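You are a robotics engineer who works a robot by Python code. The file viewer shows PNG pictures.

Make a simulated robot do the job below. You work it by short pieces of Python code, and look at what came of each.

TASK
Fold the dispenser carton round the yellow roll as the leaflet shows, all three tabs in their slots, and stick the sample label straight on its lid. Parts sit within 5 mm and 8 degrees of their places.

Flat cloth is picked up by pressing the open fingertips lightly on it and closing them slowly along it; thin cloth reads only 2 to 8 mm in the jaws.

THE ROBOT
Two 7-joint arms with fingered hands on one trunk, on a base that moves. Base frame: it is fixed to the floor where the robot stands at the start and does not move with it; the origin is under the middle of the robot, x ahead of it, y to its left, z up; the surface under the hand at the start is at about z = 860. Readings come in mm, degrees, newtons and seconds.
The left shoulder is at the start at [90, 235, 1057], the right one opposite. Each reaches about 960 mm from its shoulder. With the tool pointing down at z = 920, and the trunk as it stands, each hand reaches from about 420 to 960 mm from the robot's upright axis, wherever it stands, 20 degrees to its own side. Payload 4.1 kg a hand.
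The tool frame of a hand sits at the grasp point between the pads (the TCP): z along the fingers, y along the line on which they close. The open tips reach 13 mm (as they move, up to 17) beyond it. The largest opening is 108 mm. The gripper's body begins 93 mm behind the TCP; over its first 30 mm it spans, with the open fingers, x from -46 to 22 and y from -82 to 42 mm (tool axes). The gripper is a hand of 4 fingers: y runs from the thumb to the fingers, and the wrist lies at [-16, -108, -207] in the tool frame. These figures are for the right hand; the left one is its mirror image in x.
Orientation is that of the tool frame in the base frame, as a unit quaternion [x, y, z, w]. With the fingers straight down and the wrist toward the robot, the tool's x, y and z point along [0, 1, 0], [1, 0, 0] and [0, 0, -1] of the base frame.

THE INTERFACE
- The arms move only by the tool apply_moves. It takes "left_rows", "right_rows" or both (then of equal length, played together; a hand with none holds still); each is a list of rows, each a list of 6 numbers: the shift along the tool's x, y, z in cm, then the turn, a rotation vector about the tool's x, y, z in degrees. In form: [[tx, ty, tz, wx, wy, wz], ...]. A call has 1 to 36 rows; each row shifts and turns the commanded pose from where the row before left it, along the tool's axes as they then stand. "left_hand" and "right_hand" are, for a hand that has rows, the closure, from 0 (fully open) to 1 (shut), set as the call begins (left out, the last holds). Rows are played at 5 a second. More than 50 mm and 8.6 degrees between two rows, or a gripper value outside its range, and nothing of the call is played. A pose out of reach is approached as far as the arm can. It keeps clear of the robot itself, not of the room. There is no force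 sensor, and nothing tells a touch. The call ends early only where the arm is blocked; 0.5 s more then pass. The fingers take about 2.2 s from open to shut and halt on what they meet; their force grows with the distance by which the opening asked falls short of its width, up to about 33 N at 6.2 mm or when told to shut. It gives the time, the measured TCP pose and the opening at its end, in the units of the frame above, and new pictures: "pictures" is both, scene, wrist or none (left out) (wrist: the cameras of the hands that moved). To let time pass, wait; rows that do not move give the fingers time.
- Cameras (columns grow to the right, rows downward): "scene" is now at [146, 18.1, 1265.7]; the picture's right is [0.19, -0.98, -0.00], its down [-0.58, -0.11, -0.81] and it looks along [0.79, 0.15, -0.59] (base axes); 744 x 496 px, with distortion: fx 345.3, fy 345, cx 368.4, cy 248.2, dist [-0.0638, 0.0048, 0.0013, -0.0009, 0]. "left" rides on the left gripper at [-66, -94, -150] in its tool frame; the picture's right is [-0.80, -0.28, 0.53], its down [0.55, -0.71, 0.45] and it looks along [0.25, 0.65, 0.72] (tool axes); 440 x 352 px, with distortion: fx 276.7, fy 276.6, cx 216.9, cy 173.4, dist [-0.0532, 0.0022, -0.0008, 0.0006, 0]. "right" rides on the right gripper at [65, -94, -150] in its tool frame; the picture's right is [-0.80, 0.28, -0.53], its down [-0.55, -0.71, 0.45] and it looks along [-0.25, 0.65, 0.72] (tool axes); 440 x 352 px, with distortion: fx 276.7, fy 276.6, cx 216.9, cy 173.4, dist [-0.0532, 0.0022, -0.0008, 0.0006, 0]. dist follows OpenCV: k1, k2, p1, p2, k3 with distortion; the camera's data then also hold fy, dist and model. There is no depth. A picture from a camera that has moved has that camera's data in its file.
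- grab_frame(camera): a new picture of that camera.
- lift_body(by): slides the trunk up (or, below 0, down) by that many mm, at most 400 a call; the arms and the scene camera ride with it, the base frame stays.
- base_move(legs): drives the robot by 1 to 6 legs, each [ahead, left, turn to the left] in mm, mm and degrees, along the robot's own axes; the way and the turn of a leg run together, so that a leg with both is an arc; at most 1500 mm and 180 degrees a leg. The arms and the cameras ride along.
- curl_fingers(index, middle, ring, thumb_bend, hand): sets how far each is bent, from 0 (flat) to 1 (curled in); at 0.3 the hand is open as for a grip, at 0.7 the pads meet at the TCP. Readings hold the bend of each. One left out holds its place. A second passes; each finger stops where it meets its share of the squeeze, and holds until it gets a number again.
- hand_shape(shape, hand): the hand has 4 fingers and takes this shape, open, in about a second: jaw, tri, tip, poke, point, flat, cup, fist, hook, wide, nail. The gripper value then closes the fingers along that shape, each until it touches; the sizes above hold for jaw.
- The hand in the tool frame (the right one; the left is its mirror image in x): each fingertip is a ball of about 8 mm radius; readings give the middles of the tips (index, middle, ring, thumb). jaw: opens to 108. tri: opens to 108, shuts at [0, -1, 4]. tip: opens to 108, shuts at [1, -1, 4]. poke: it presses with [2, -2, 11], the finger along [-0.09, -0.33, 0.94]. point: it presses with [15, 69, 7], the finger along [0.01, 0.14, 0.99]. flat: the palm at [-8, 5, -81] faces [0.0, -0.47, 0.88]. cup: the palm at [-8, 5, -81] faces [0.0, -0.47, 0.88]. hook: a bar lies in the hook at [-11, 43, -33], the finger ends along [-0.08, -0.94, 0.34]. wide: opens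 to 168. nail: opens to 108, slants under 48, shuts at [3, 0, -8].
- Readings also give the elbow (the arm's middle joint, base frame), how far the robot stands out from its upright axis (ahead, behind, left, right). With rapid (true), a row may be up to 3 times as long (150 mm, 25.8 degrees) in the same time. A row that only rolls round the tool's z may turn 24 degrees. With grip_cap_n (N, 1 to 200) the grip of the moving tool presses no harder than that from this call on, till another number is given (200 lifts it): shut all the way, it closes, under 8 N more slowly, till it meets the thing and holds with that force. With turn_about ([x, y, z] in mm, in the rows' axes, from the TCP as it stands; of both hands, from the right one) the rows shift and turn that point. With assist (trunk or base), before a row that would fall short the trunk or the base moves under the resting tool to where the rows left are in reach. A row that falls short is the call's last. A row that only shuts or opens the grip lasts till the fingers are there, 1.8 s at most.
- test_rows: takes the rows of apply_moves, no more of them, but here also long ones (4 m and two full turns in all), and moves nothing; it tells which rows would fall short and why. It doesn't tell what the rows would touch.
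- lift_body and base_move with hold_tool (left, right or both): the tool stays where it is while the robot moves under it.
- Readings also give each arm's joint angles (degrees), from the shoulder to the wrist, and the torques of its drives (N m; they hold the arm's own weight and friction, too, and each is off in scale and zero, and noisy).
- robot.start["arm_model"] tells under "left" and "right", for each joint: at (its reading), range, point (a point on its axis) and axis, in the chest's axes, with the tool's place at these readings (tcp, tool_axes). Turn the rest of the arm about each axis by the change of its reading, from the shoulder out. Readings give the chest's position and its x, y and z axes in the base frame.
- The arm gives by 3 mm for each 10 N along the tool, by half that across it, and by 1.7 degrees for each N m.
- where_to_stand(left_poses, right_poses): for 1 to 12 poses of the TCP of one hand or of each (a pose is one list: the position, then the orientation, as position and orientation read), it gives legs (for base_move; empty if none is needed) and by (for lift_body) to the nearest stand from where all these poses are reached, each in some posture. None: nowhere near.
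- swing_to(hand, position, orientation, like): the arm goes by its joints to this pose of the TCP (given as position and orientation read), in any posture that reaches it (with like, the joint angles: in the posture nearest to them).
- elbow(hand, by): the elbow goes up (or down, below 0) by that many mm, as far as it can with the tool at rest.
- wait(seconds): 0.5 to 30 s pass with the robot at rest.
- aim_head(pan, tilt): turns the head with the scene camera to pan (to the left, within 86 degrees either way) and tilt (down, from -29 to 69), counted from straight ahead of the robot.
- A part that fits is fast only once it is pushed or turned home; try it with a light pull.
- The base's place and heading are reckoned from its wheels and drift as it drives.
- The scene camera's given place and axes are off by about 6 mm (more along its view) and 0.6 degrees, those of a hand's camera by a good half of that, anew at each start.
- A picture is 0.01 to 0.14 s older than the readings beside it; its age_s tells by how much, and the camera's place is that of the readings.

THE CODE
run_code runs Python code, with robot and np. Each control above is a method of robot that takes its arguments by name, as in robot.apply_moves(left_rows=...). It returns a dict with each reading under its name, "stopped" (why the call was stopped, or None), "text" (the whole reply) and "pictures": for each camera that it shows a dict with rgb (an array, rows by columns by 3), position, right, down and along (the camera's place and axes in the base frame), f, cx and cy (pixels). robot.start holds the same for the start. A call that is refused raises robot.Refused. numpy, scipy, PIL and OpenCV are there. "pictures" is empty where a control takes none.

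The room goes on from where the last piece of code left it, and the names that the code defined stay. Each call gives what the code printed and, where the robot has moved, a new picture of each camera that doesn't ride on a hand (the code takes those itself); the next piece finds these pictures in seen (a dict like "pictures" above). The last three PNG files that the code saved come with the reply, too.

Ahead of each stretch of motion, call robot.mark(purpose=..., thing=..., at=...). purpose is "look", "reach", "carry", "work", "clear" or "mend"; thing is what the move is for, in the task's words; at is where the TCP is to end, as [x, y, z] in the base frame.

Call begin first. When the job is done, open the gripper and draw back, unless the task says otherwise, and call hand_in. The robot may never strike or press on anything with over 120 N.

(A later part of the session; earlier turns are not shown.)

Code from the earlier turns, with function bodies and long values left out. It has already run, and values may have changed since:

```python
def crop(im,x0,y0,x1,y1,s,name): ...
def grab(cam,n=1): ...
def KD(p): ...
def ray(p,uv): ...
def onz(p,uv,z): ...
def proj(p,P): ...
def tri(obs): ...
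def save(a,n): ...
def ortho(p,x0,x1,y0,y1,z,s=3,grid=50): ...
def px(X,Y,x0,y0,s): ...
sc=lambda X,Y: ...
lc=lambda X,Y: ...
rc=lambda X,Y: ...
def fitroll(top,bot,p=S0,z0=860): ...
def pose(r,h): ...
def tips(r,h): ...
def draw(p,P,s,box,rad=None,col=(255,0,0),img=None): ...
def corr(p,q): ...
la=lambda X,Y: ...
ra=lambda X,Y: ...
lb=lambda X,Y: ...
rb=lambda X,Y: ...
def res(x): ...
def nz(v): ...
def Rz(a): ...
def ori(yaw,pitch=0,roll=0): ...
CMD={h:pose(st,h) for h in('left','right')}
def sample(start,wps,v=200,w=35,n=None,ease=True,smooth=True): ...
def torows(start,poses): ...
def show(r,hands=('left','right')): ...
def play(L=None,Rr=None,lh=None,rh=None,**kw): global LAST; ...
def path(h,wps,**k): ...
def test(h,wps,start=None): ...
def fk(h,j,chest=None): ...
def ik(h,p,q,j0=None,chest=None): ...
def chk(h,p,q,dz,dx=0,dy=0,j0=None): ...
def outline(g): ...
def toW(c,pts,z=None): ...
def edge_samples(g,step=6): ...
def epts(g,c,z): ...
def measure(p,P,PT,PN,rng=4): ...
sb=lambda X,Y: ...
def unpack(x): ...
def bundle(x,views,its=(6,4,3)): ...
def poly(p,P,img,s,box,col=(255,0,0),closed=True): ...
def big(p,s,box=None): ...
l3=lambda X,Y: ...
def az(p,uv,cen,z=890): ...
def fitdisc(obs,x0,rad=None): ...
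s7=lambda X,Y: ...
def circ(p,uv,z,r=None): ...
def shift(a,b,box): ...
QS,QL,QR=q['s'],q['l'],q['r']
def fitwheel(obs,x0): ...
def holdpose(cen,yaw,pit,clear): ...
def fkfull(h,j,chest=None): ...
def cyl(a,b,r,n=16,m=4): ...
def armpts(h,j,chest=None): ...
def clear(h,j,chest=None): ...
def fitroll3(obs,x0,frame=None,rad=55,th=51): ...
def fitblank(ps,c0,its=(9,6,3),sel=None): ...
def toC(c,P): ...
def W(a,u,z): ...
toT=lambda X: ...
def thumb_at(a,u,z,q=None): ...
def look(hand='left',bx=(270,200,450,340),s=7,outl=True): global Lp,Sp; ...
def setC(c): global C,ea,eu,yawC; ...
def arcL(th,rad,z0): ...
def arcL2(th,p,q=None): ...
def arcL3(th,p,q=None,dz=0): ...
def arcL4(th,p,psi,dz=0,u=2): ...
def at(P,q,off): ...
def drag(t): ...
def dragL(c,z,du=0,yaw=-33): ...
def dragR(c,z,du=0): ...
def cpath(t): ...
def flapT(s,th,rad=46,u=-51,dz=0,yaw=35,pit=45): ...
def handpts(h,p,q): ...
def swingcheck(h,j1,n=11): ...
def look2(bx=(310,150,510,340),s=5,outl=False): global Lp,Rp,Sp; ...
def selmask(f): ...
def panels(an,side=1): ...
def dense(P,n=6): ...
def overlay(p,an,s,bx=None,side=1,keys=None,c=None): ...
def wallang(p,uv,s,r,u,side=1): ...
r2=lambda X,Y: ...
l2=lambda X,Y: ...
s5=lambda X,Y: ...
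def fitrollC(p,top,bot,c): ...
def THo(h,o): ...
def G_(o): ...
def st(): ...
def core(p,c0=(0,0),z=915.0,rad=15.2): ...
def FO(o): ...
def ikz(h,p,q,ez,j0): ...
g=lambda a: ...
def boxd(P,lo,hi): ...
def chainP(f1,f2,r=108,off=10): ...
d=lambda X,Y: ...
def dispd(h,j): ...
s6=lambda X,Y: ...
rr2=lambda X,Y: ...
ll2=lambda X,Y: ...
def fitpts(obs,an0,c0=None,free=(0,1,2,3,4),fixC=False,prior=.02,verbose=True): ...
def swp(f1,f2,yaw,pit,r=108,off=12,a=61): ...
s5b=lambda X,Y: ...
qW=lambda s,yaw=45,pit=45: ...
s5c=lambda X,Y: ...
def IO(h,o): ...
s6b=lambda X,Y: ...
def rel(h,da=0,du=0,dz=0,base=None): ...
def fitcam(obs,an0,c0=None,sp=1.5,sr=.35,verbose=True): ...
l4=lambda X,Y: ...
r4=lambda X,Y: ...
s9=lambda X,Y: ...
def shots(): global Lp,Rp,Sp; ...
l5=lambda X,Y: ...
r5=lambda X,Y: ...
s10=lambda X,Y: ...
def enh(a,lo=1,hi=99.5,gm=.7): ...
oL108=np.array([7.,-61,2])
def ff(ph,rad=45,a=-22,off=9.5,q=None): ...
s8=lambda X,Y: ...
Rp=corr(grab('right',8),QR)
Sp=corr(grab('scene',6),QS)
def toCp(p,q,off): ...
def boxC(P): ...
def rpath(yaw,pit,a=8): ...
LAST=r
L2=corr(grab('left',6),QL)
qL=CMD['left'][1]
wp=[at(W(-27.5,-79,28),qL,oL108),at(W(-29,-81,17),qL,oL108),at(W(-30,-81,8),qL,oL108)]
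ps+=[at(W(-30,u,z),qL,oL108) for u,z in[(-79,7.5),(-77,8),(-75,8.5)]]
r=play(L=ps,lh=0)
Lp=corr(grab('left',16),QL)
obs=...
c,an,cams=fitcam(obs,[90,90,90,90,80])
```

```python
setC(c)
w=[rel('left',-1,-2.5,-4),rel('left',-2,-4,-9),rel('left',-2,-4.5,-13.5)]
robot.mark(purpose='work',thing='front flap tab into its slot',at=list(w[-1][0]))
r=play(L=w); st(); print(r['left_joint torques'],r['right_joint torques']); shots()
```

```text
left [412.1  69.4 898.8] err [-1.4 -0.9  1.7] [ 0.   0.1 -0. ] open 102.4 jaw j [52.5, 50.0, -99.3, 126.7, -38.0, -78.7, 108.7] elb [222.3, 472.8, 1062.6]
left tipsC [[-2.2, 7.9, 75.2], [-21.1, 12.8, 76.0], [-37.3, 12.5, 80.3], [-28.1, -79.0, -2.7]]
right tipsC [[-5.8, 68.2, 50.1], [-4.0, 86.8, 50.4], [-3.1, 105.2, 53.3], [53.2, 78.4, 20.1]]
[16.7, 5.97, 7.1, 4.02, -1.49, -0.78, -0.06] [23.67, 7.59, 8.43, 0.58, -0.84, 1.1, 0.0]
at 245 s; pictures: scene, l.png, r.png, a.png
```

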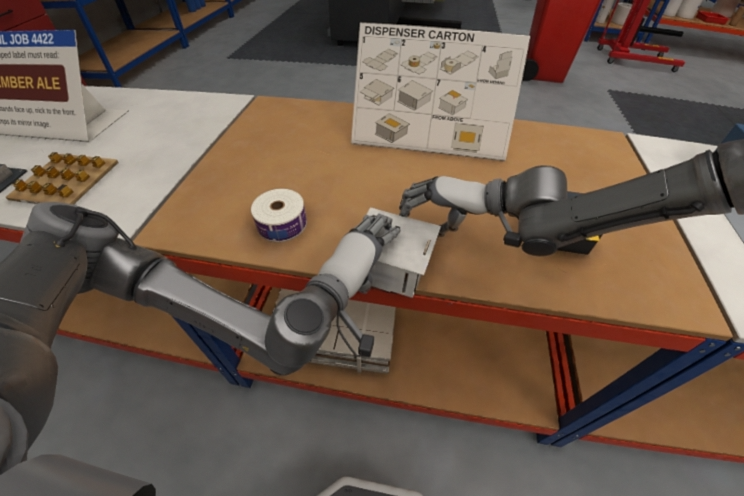

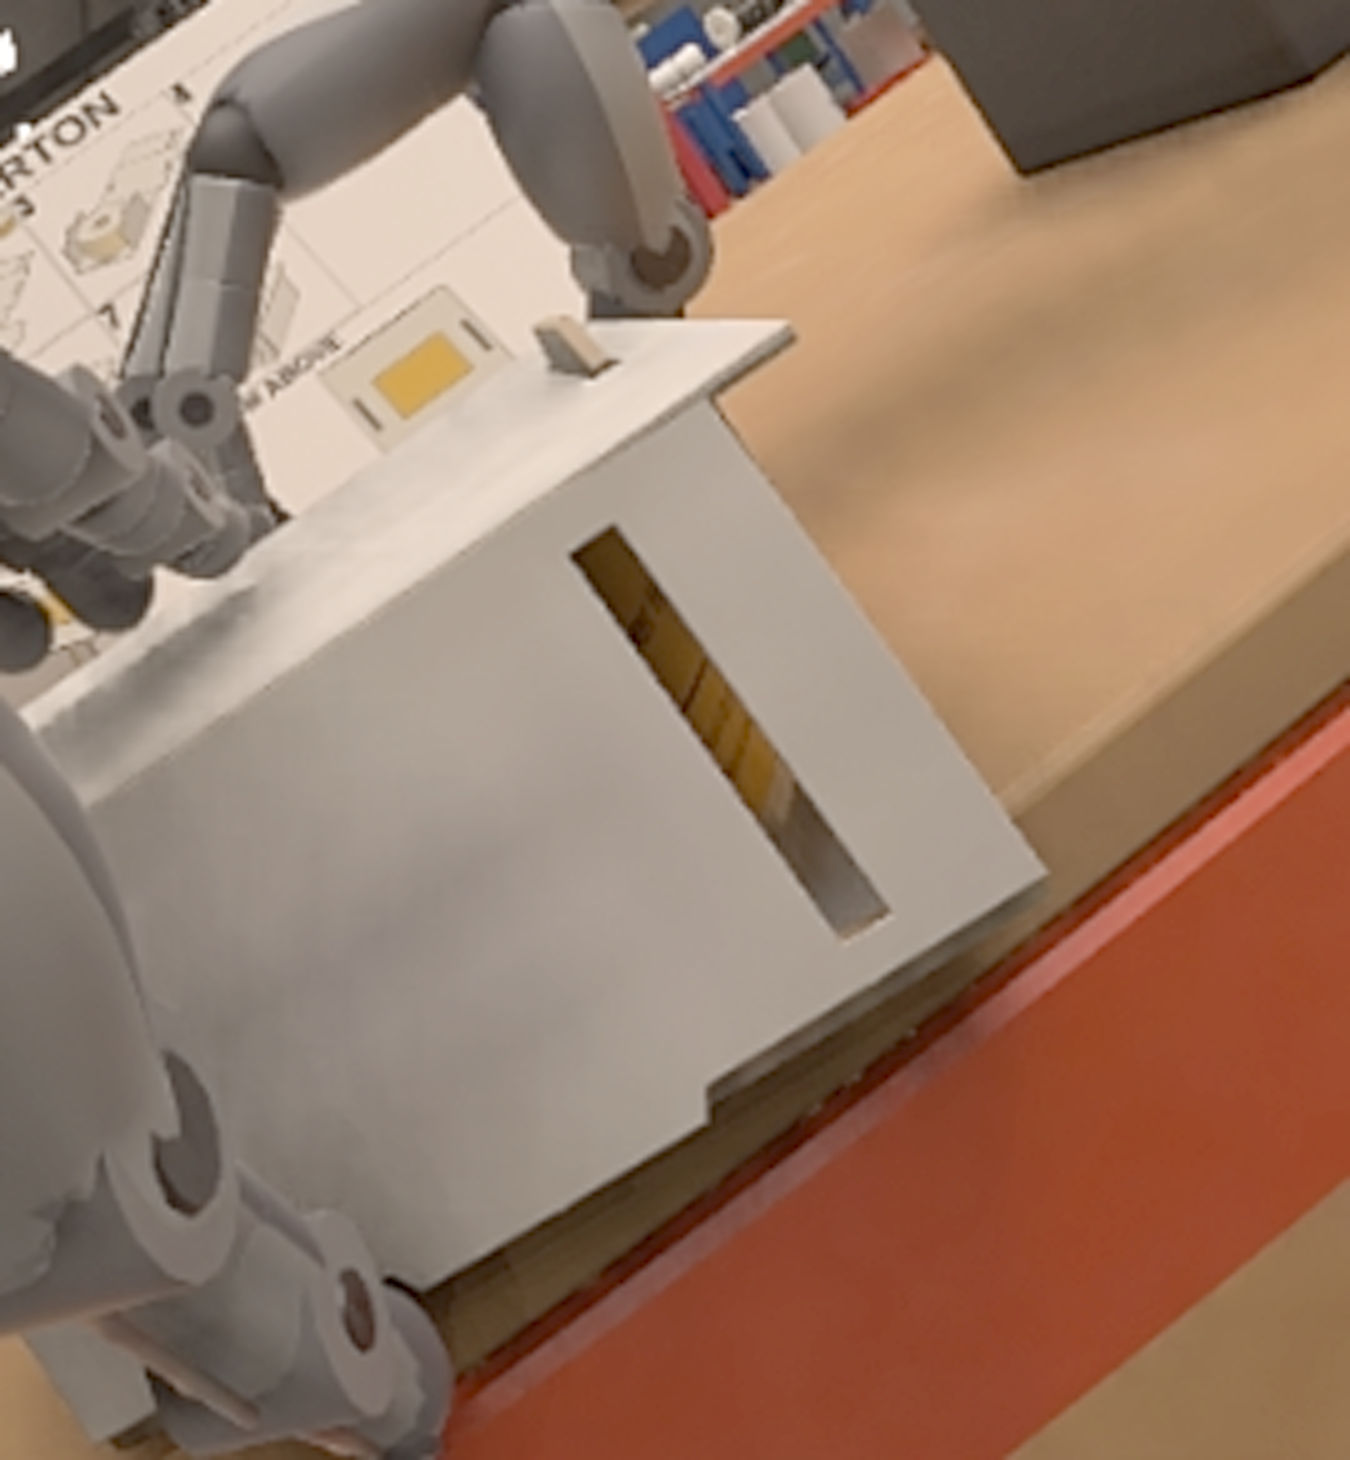

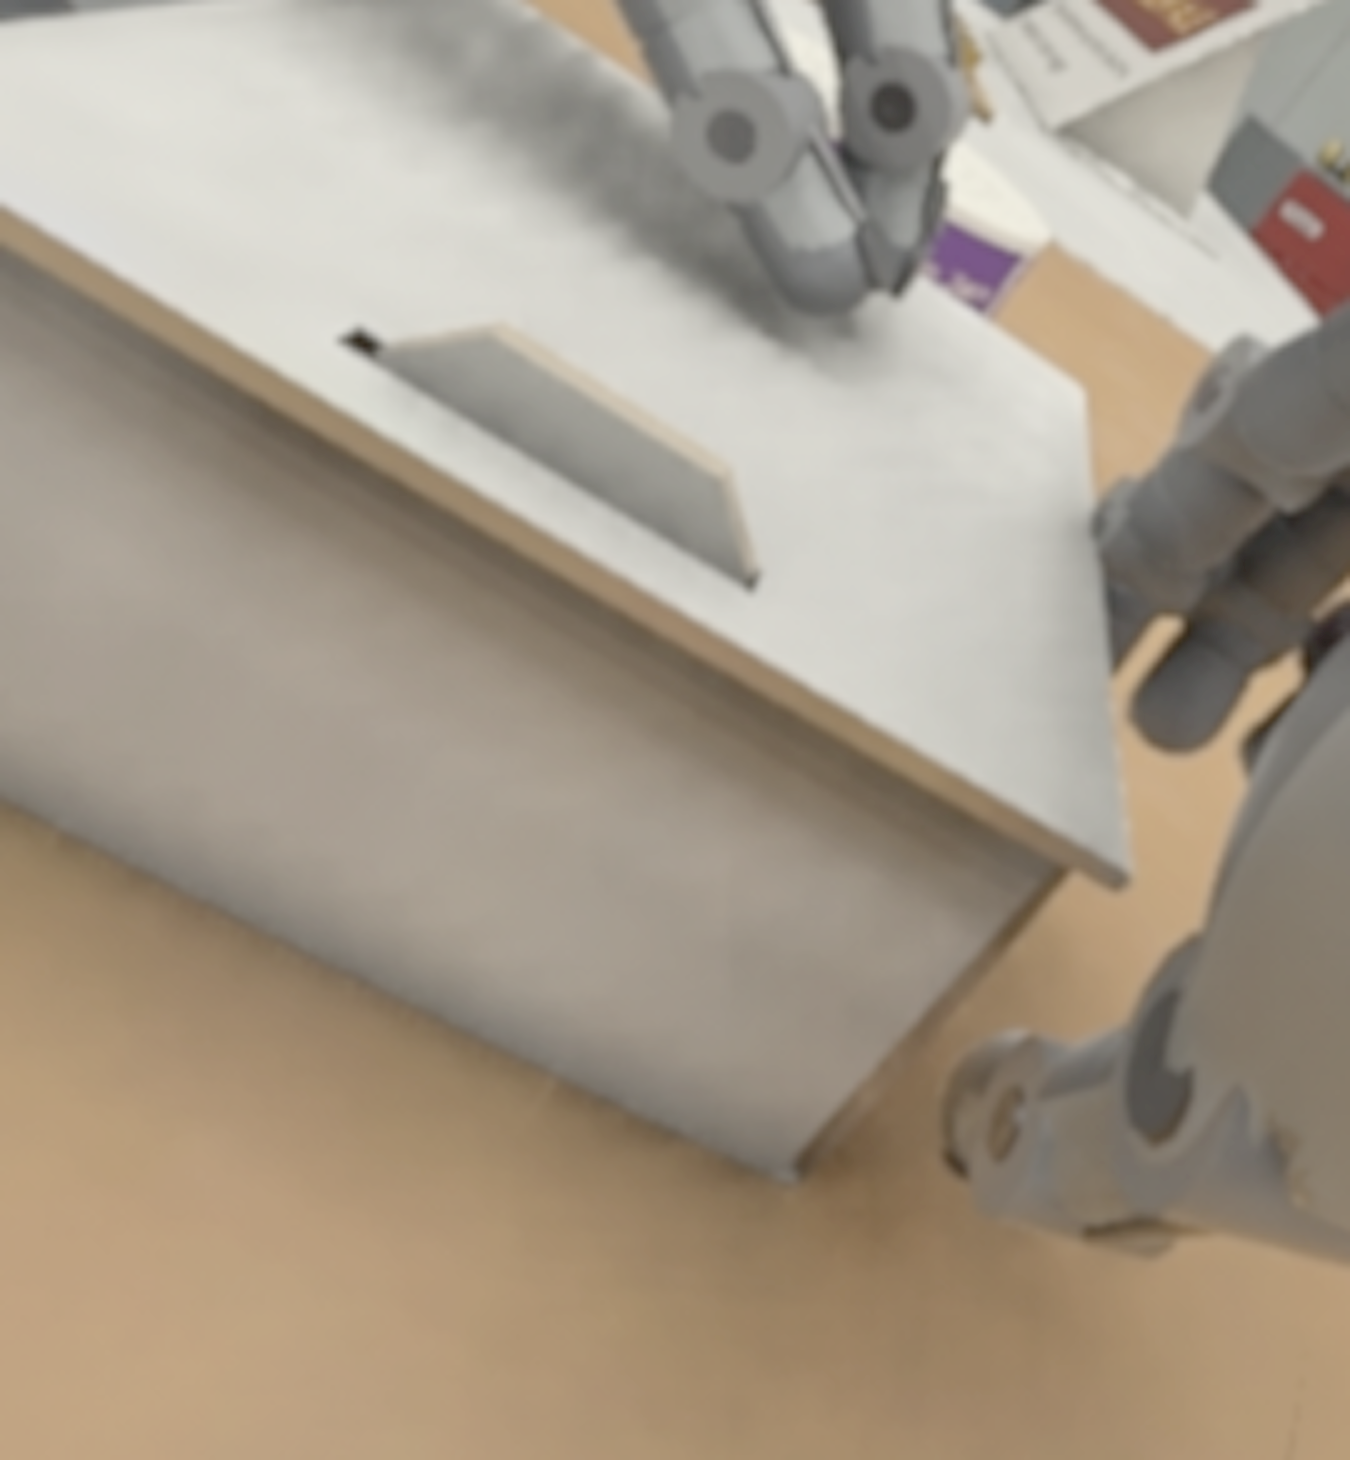

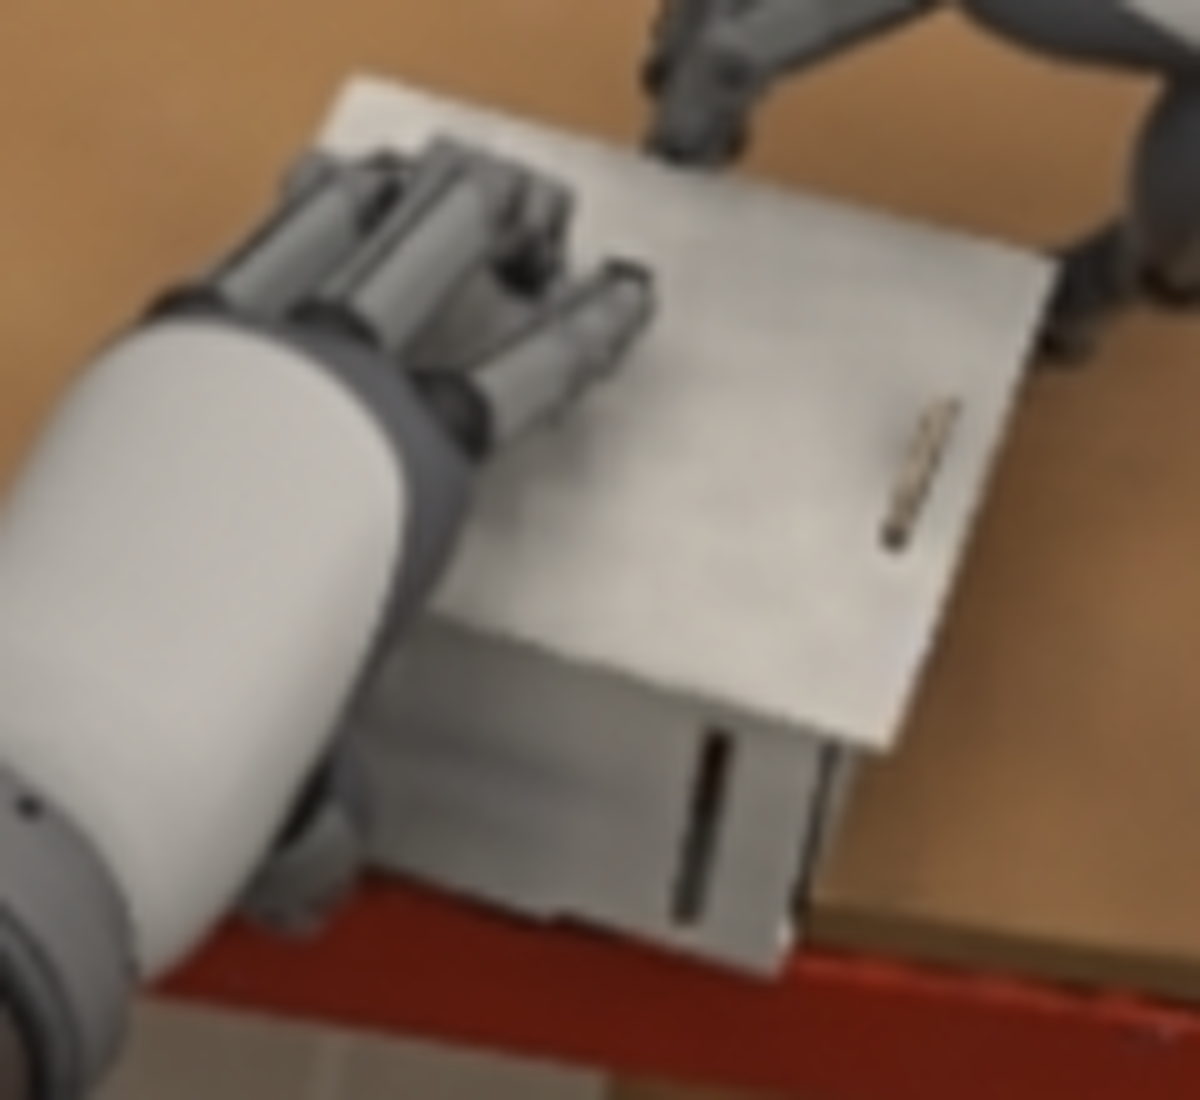

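```python
w=[rel('left',0,0.3,2.5),rel('left',0,.7,5),rel('left',0,1,7)]
robot.mark(purpose='work',thing='front flap tab into its slot',at=list(w[-1][0]))
r=play(L=w); st(); print(r['left_joint torques'],r['right_joint torques']); shots()
```

```text
left [413.5  67.3 907. ] err [-1.  -2.9  2.9] [-0.1  0.1 -0. ] open 103.4 jaw j [52.8, 50.4, -98.8, 127.4, -37.4, -78.6, 108.3] elb [220.7, 473.1, 1063.0]
left tipsC [[-0.4, 9.6, 83.5], [-19.3, 14.5, 84.3], [-35.5, 14.2, 88.5], [-28.1, -80.2, 4.5]]
right tipsC [[-5.7, 68.0, 49.7], [-4.3, 86.6, 50.5], [-3.4, 105.0, 53.4], [53.0, 78.3, 20.2]]
[18.93, 5.88, 8.79, 4.55, -2.11, -0.94, -0.03] [23.17, 7.22, 8.26, -0.04, -0.88, 1.14, -0.1]
at 246 s; pictures: scene, l.png, r.png, a.png
```

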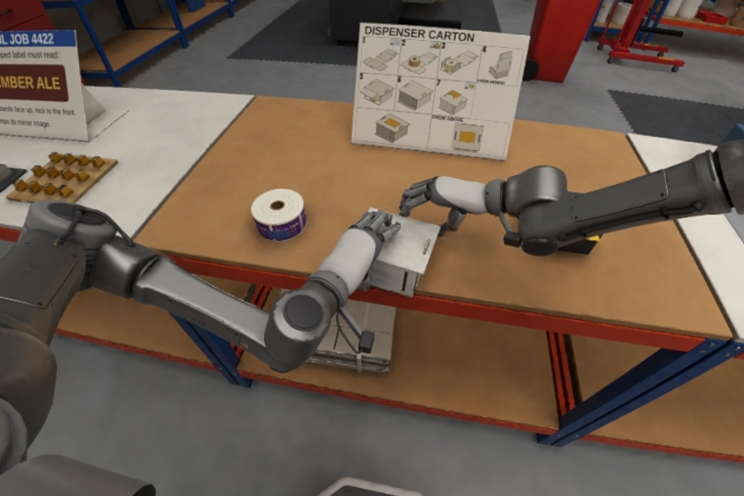

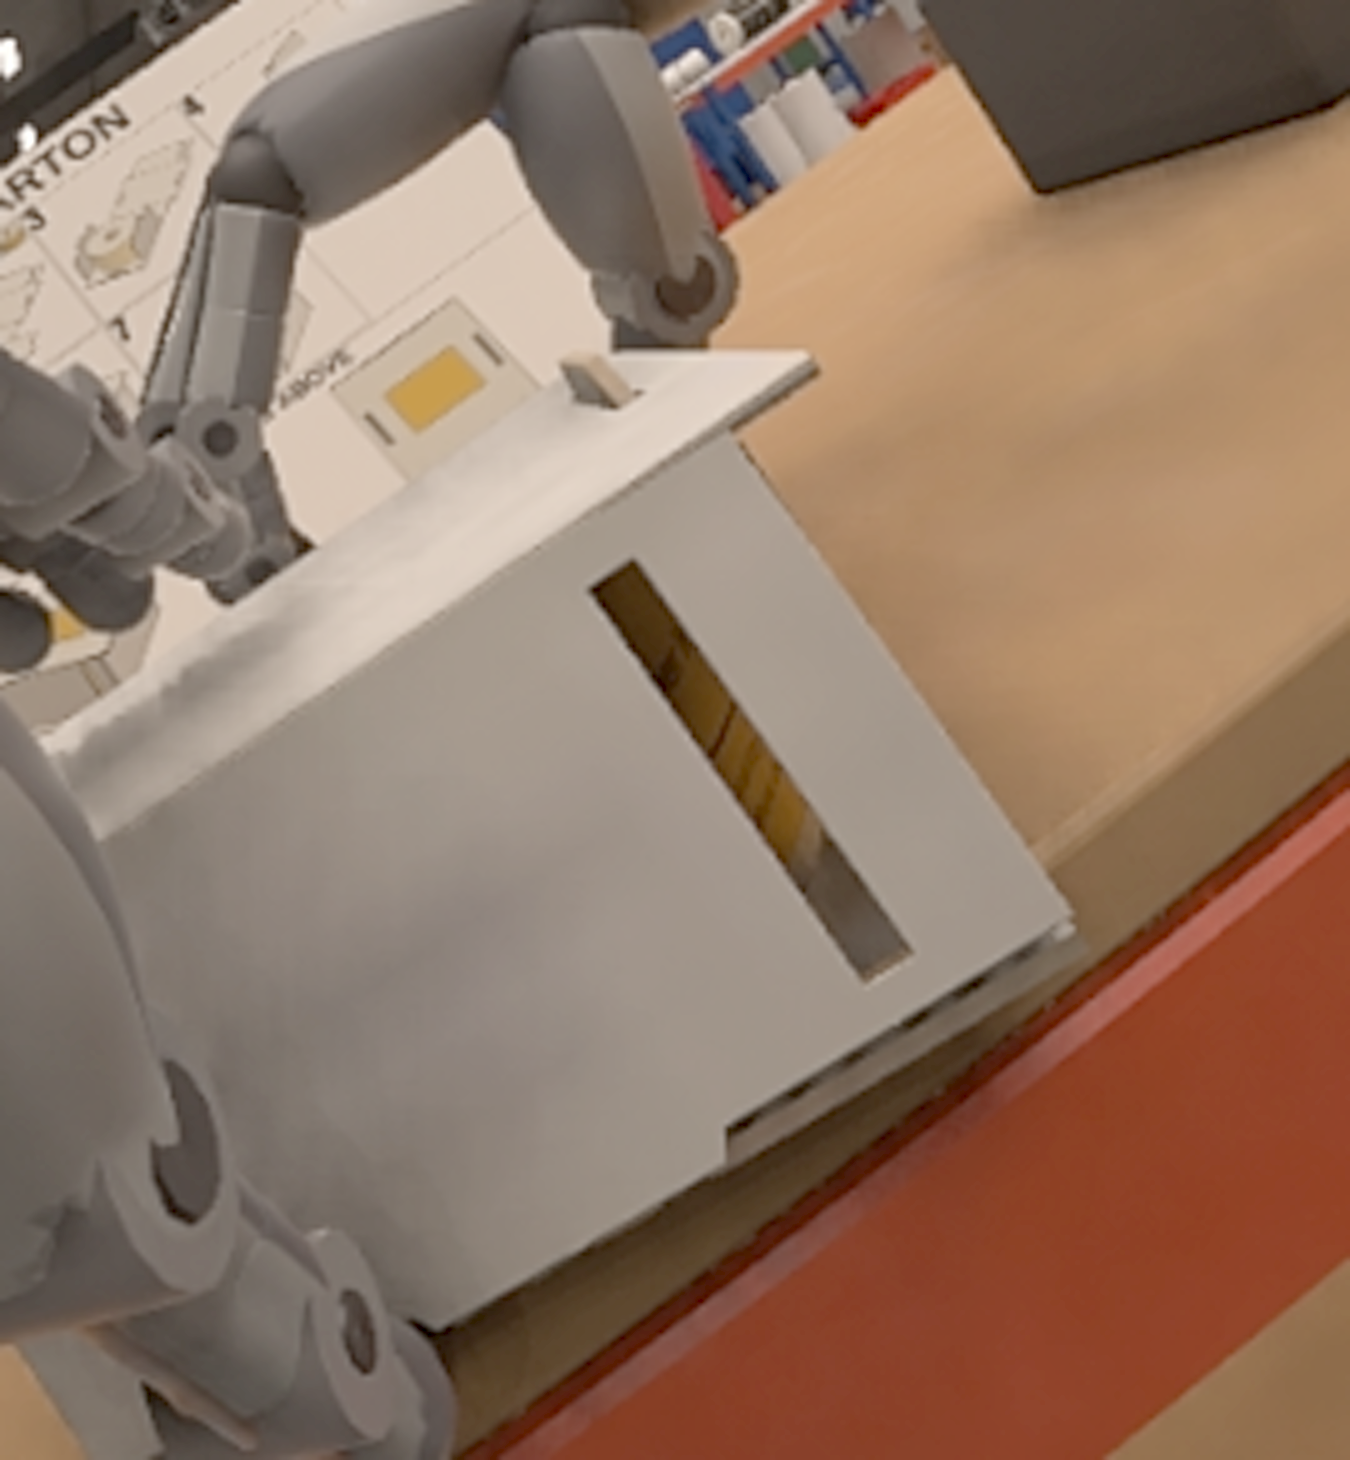

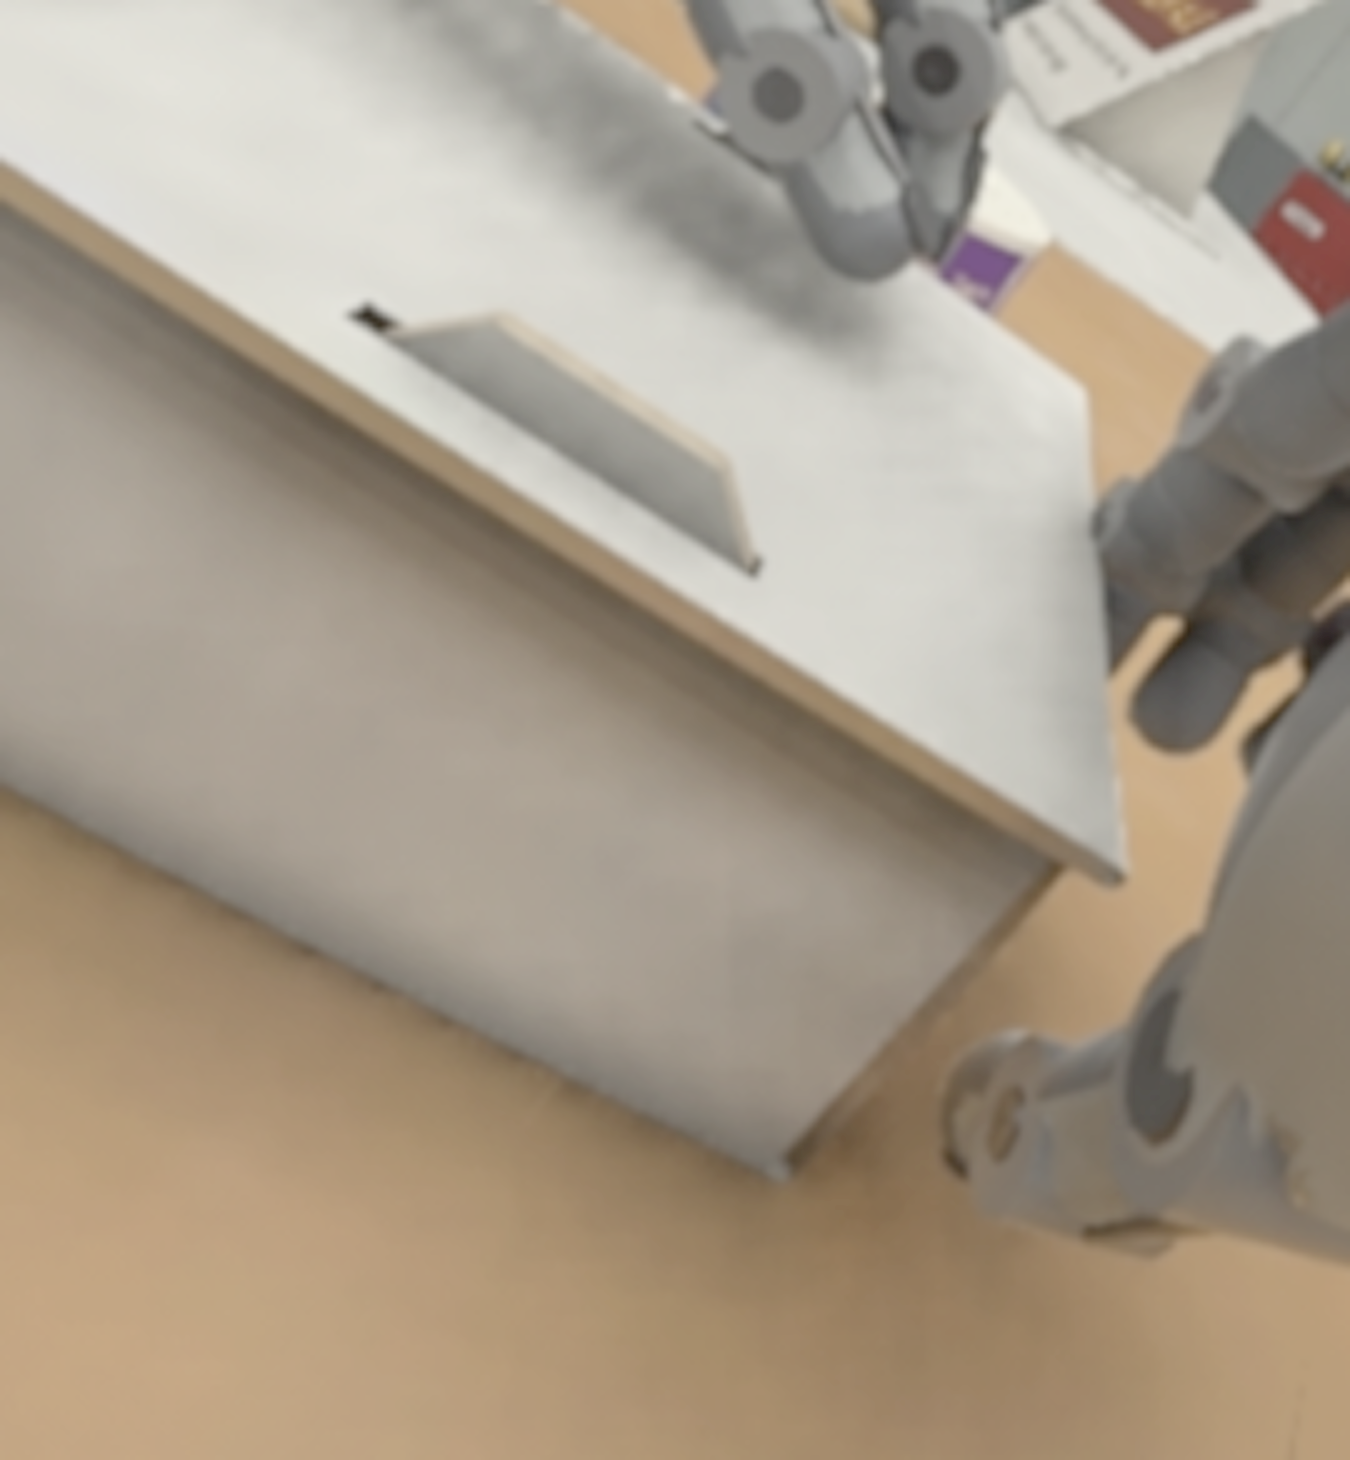

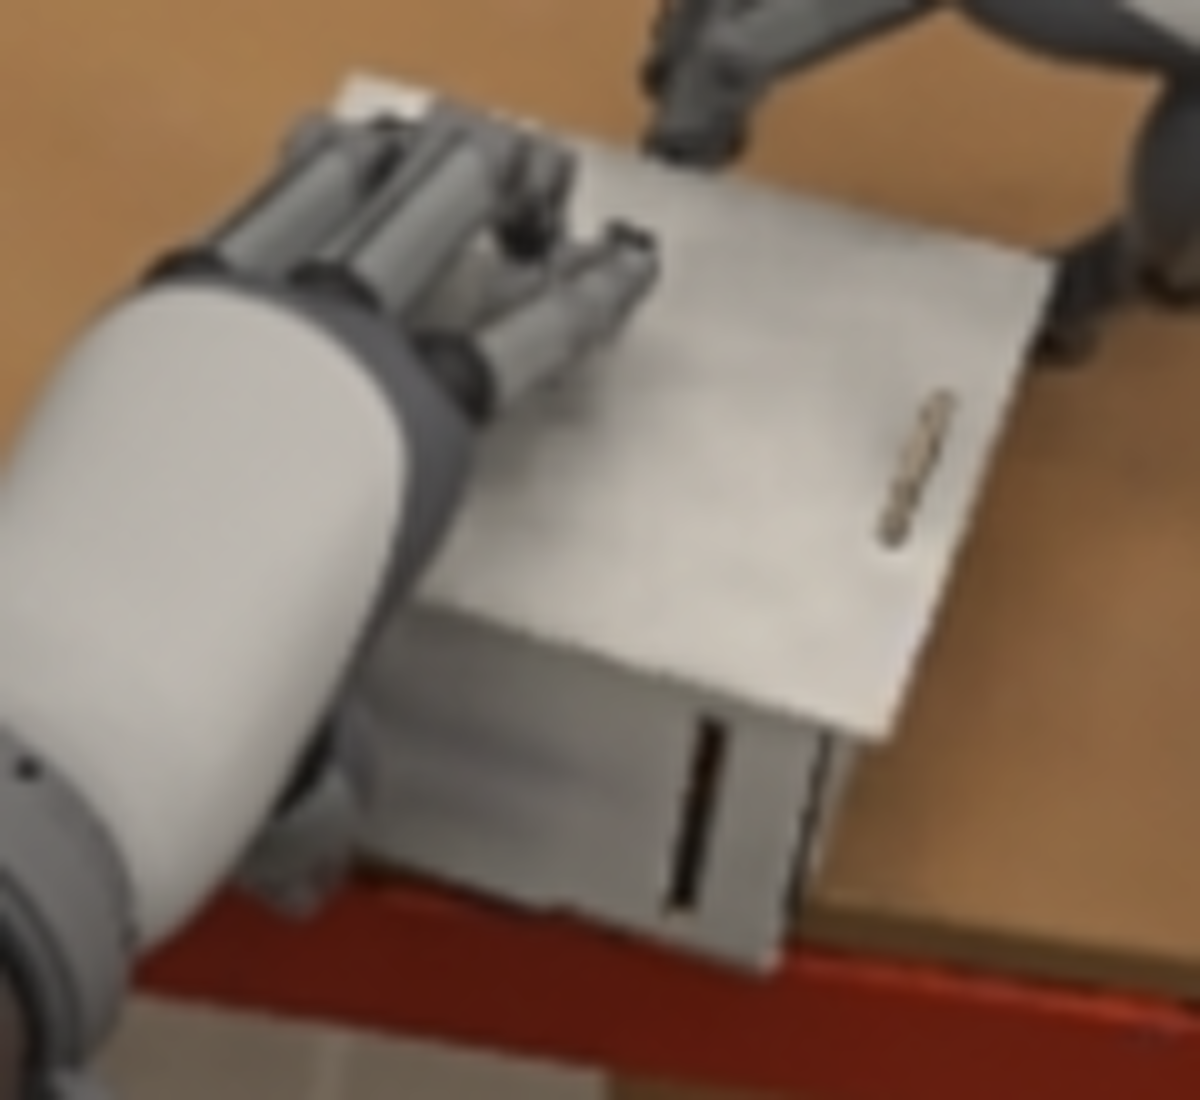

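```python
Lp=corr(grab('left',16),QL)
save(g(big(Lp,12,(290,220,400,320))),'l.png')
obs=[(Sp,s10(355,72),'lid',0,-1),(Sp,s10(1057,262),'lid',1,-1),(Sp,s10(888,740),'lid',2,-1),(Sp,s10(772,970),'front',2,-1),
(Rp,r5(1086,388),'lid',0,-1),(Rp,r5(1127,878),'lid',1,-1),(Rp,r5(778,1180),'base',2,-1),
(Lp,l5(808,352),'lid',2,-1),(Lp,l5(1072,912),'front',2,-1),(Lp,l5(727,1128),'front',3,-1),(Lp,l5(1088,945),'base',1,-1)]
c,an,cams=fitcam(obs,[90,90,90,90,80])
P=panels(an,1)['front']; print(P.round(1)); print(toC(c,tips(LAST,'left')).round(1))
save(overlay(cams[2],an,12,(290,220,400,320),-1,['front','base'],c),'a.png')
```

```text
C [446.3  47.2 -10.4] an [90.  90.  89.4 89.3 80.8] +- [50.   50.    0.56  0.75  1.04] res px [0.2 0.1 0.1 0.  0.3 0.2 0.2 0.6 0.7 2.  0.2]
[[-61.3 -61.2  64.4]
 [ 61.3 -61.2  64.4]
 [ 61.3 -72.    5.8]
 [ 19.  -72.    5.8]
 [ 19.  -72.5   2.7]
 [-19.  -72.5   2.7]
 [-19.  -72.    5.8]
 [-61.3 -72.    5.8]]
[[  0.1   8.9  83.5]
 [-18.7  13.7  84.3]
 [-35.   13.4  88.5]
 [-27.2 -81.1   4.5]]
at 246 s; pictures: l.png, a.png
```

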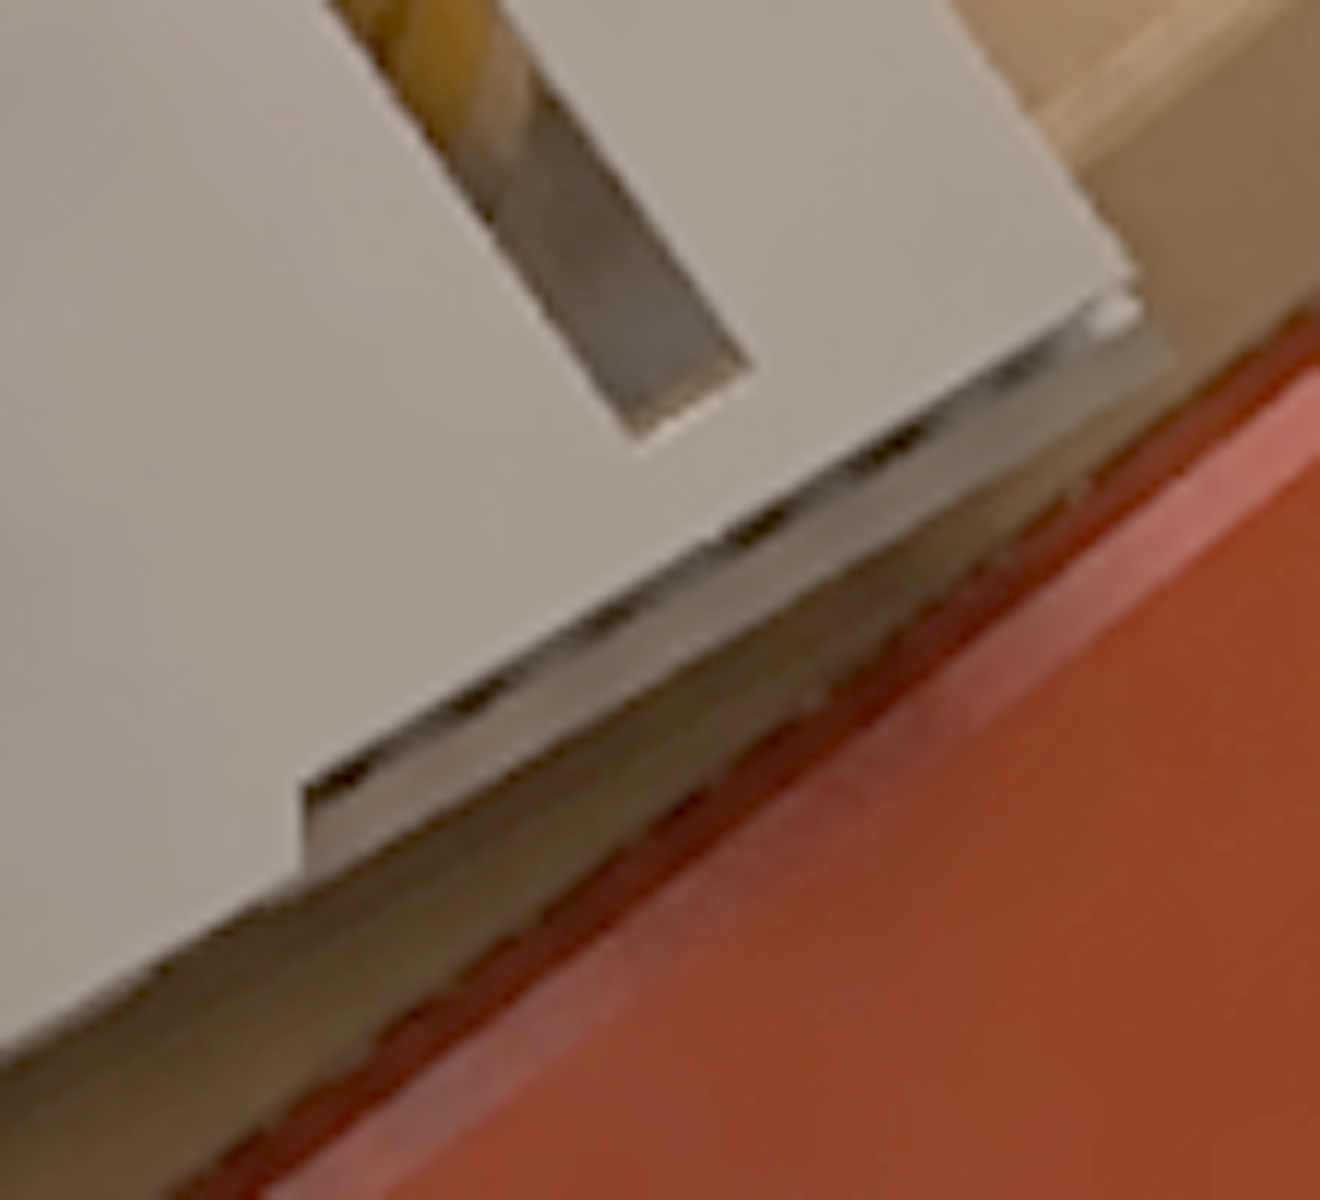

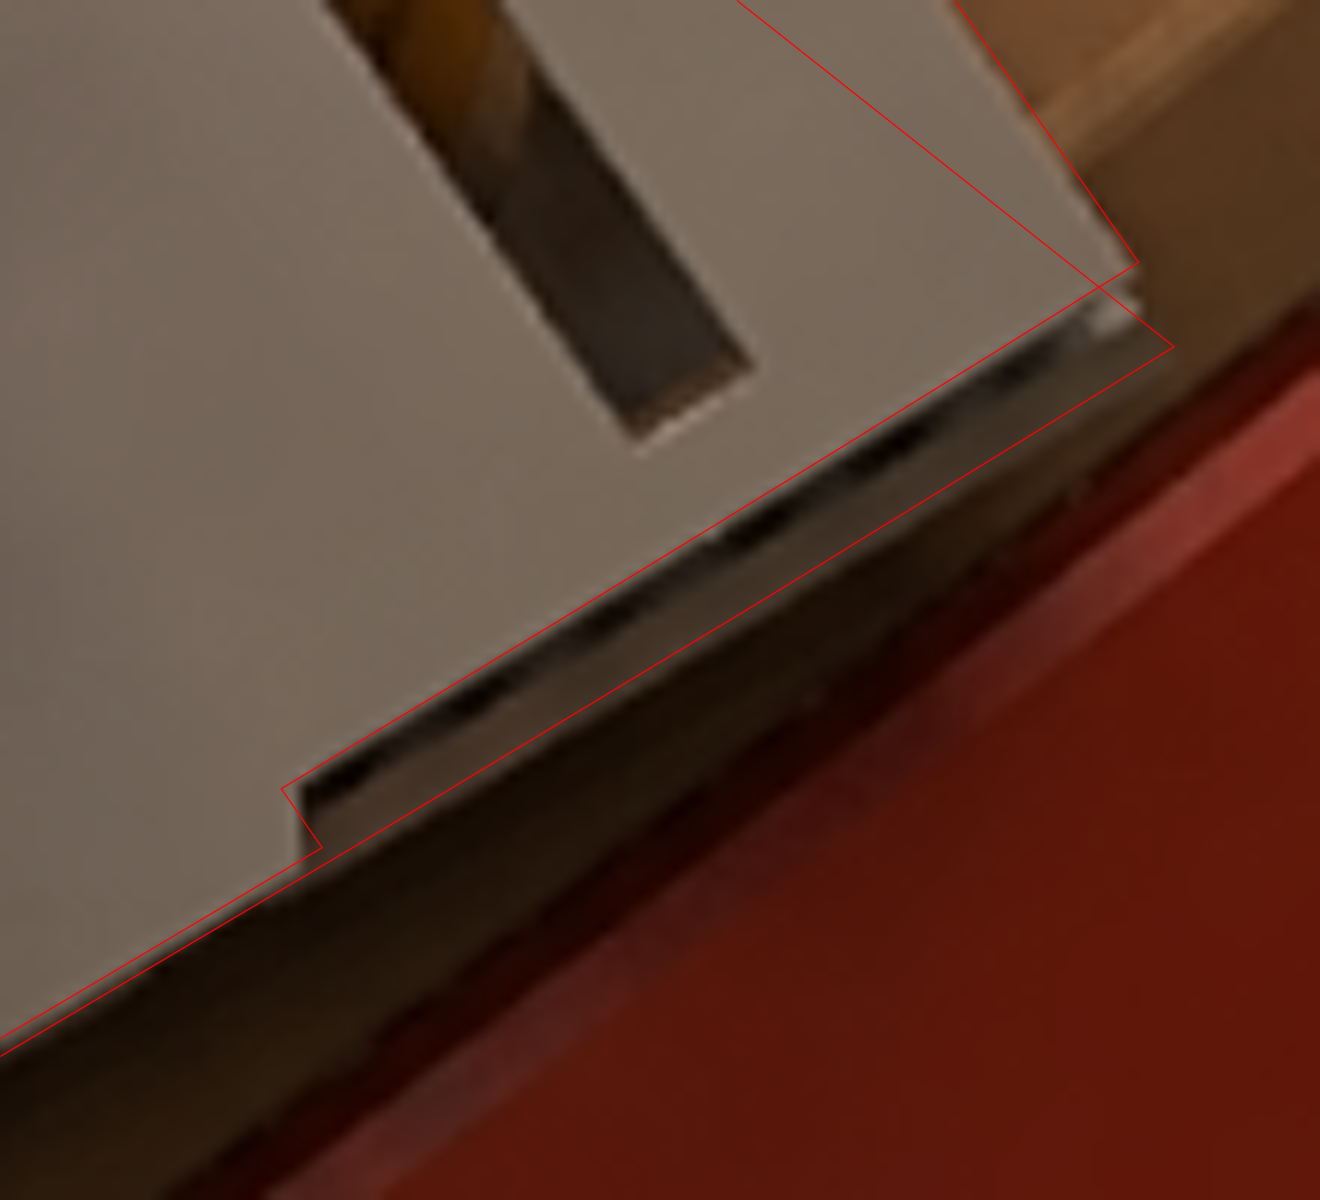

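```python
setC(c)
w=[rel('left',0,2,0.5),rel('left',0,4,2),rel('left',0,5.5,4)]
robot.mark(purpose='work',thing='front flap tab into its slot',at=list(w[-1][0]))
r=play(L=w); st(); print(r['left_joint torques'],r['right_joint torques']); shots()
```

```text
left [418.4  68.1 911.9] err [-1.5 -1.1  3.8] [-0.1  0.   0. ] open 103.3 jaw j [53.9, 50.4, -98.9, 127.2, -36.4, -78.4, 108.6] elb [226.2, 473.2, 1067.4]
left tipsC [[-1.6, 13.5, 88.4], [-20.5, 18.3, 89.2], [-36.7, 18.0, 93.4], [-28.3, -75.1, 10.5]]
right tipsC [[-4.4, 67.2, 50.4], [-3.9, 85.9, 50.5], [-3.0, 104.3, 53.4], [53.4, 77.7, 20.2]]
[18.53, 6.56, 8.09, 4.32, -1.55, -0.72, -0.08] [22.93, 6.5, 8.41, 0.66, -0.86, 1.07, 0.01]
at 247 s; pictures: scene, l.png, r.png, a.png
```

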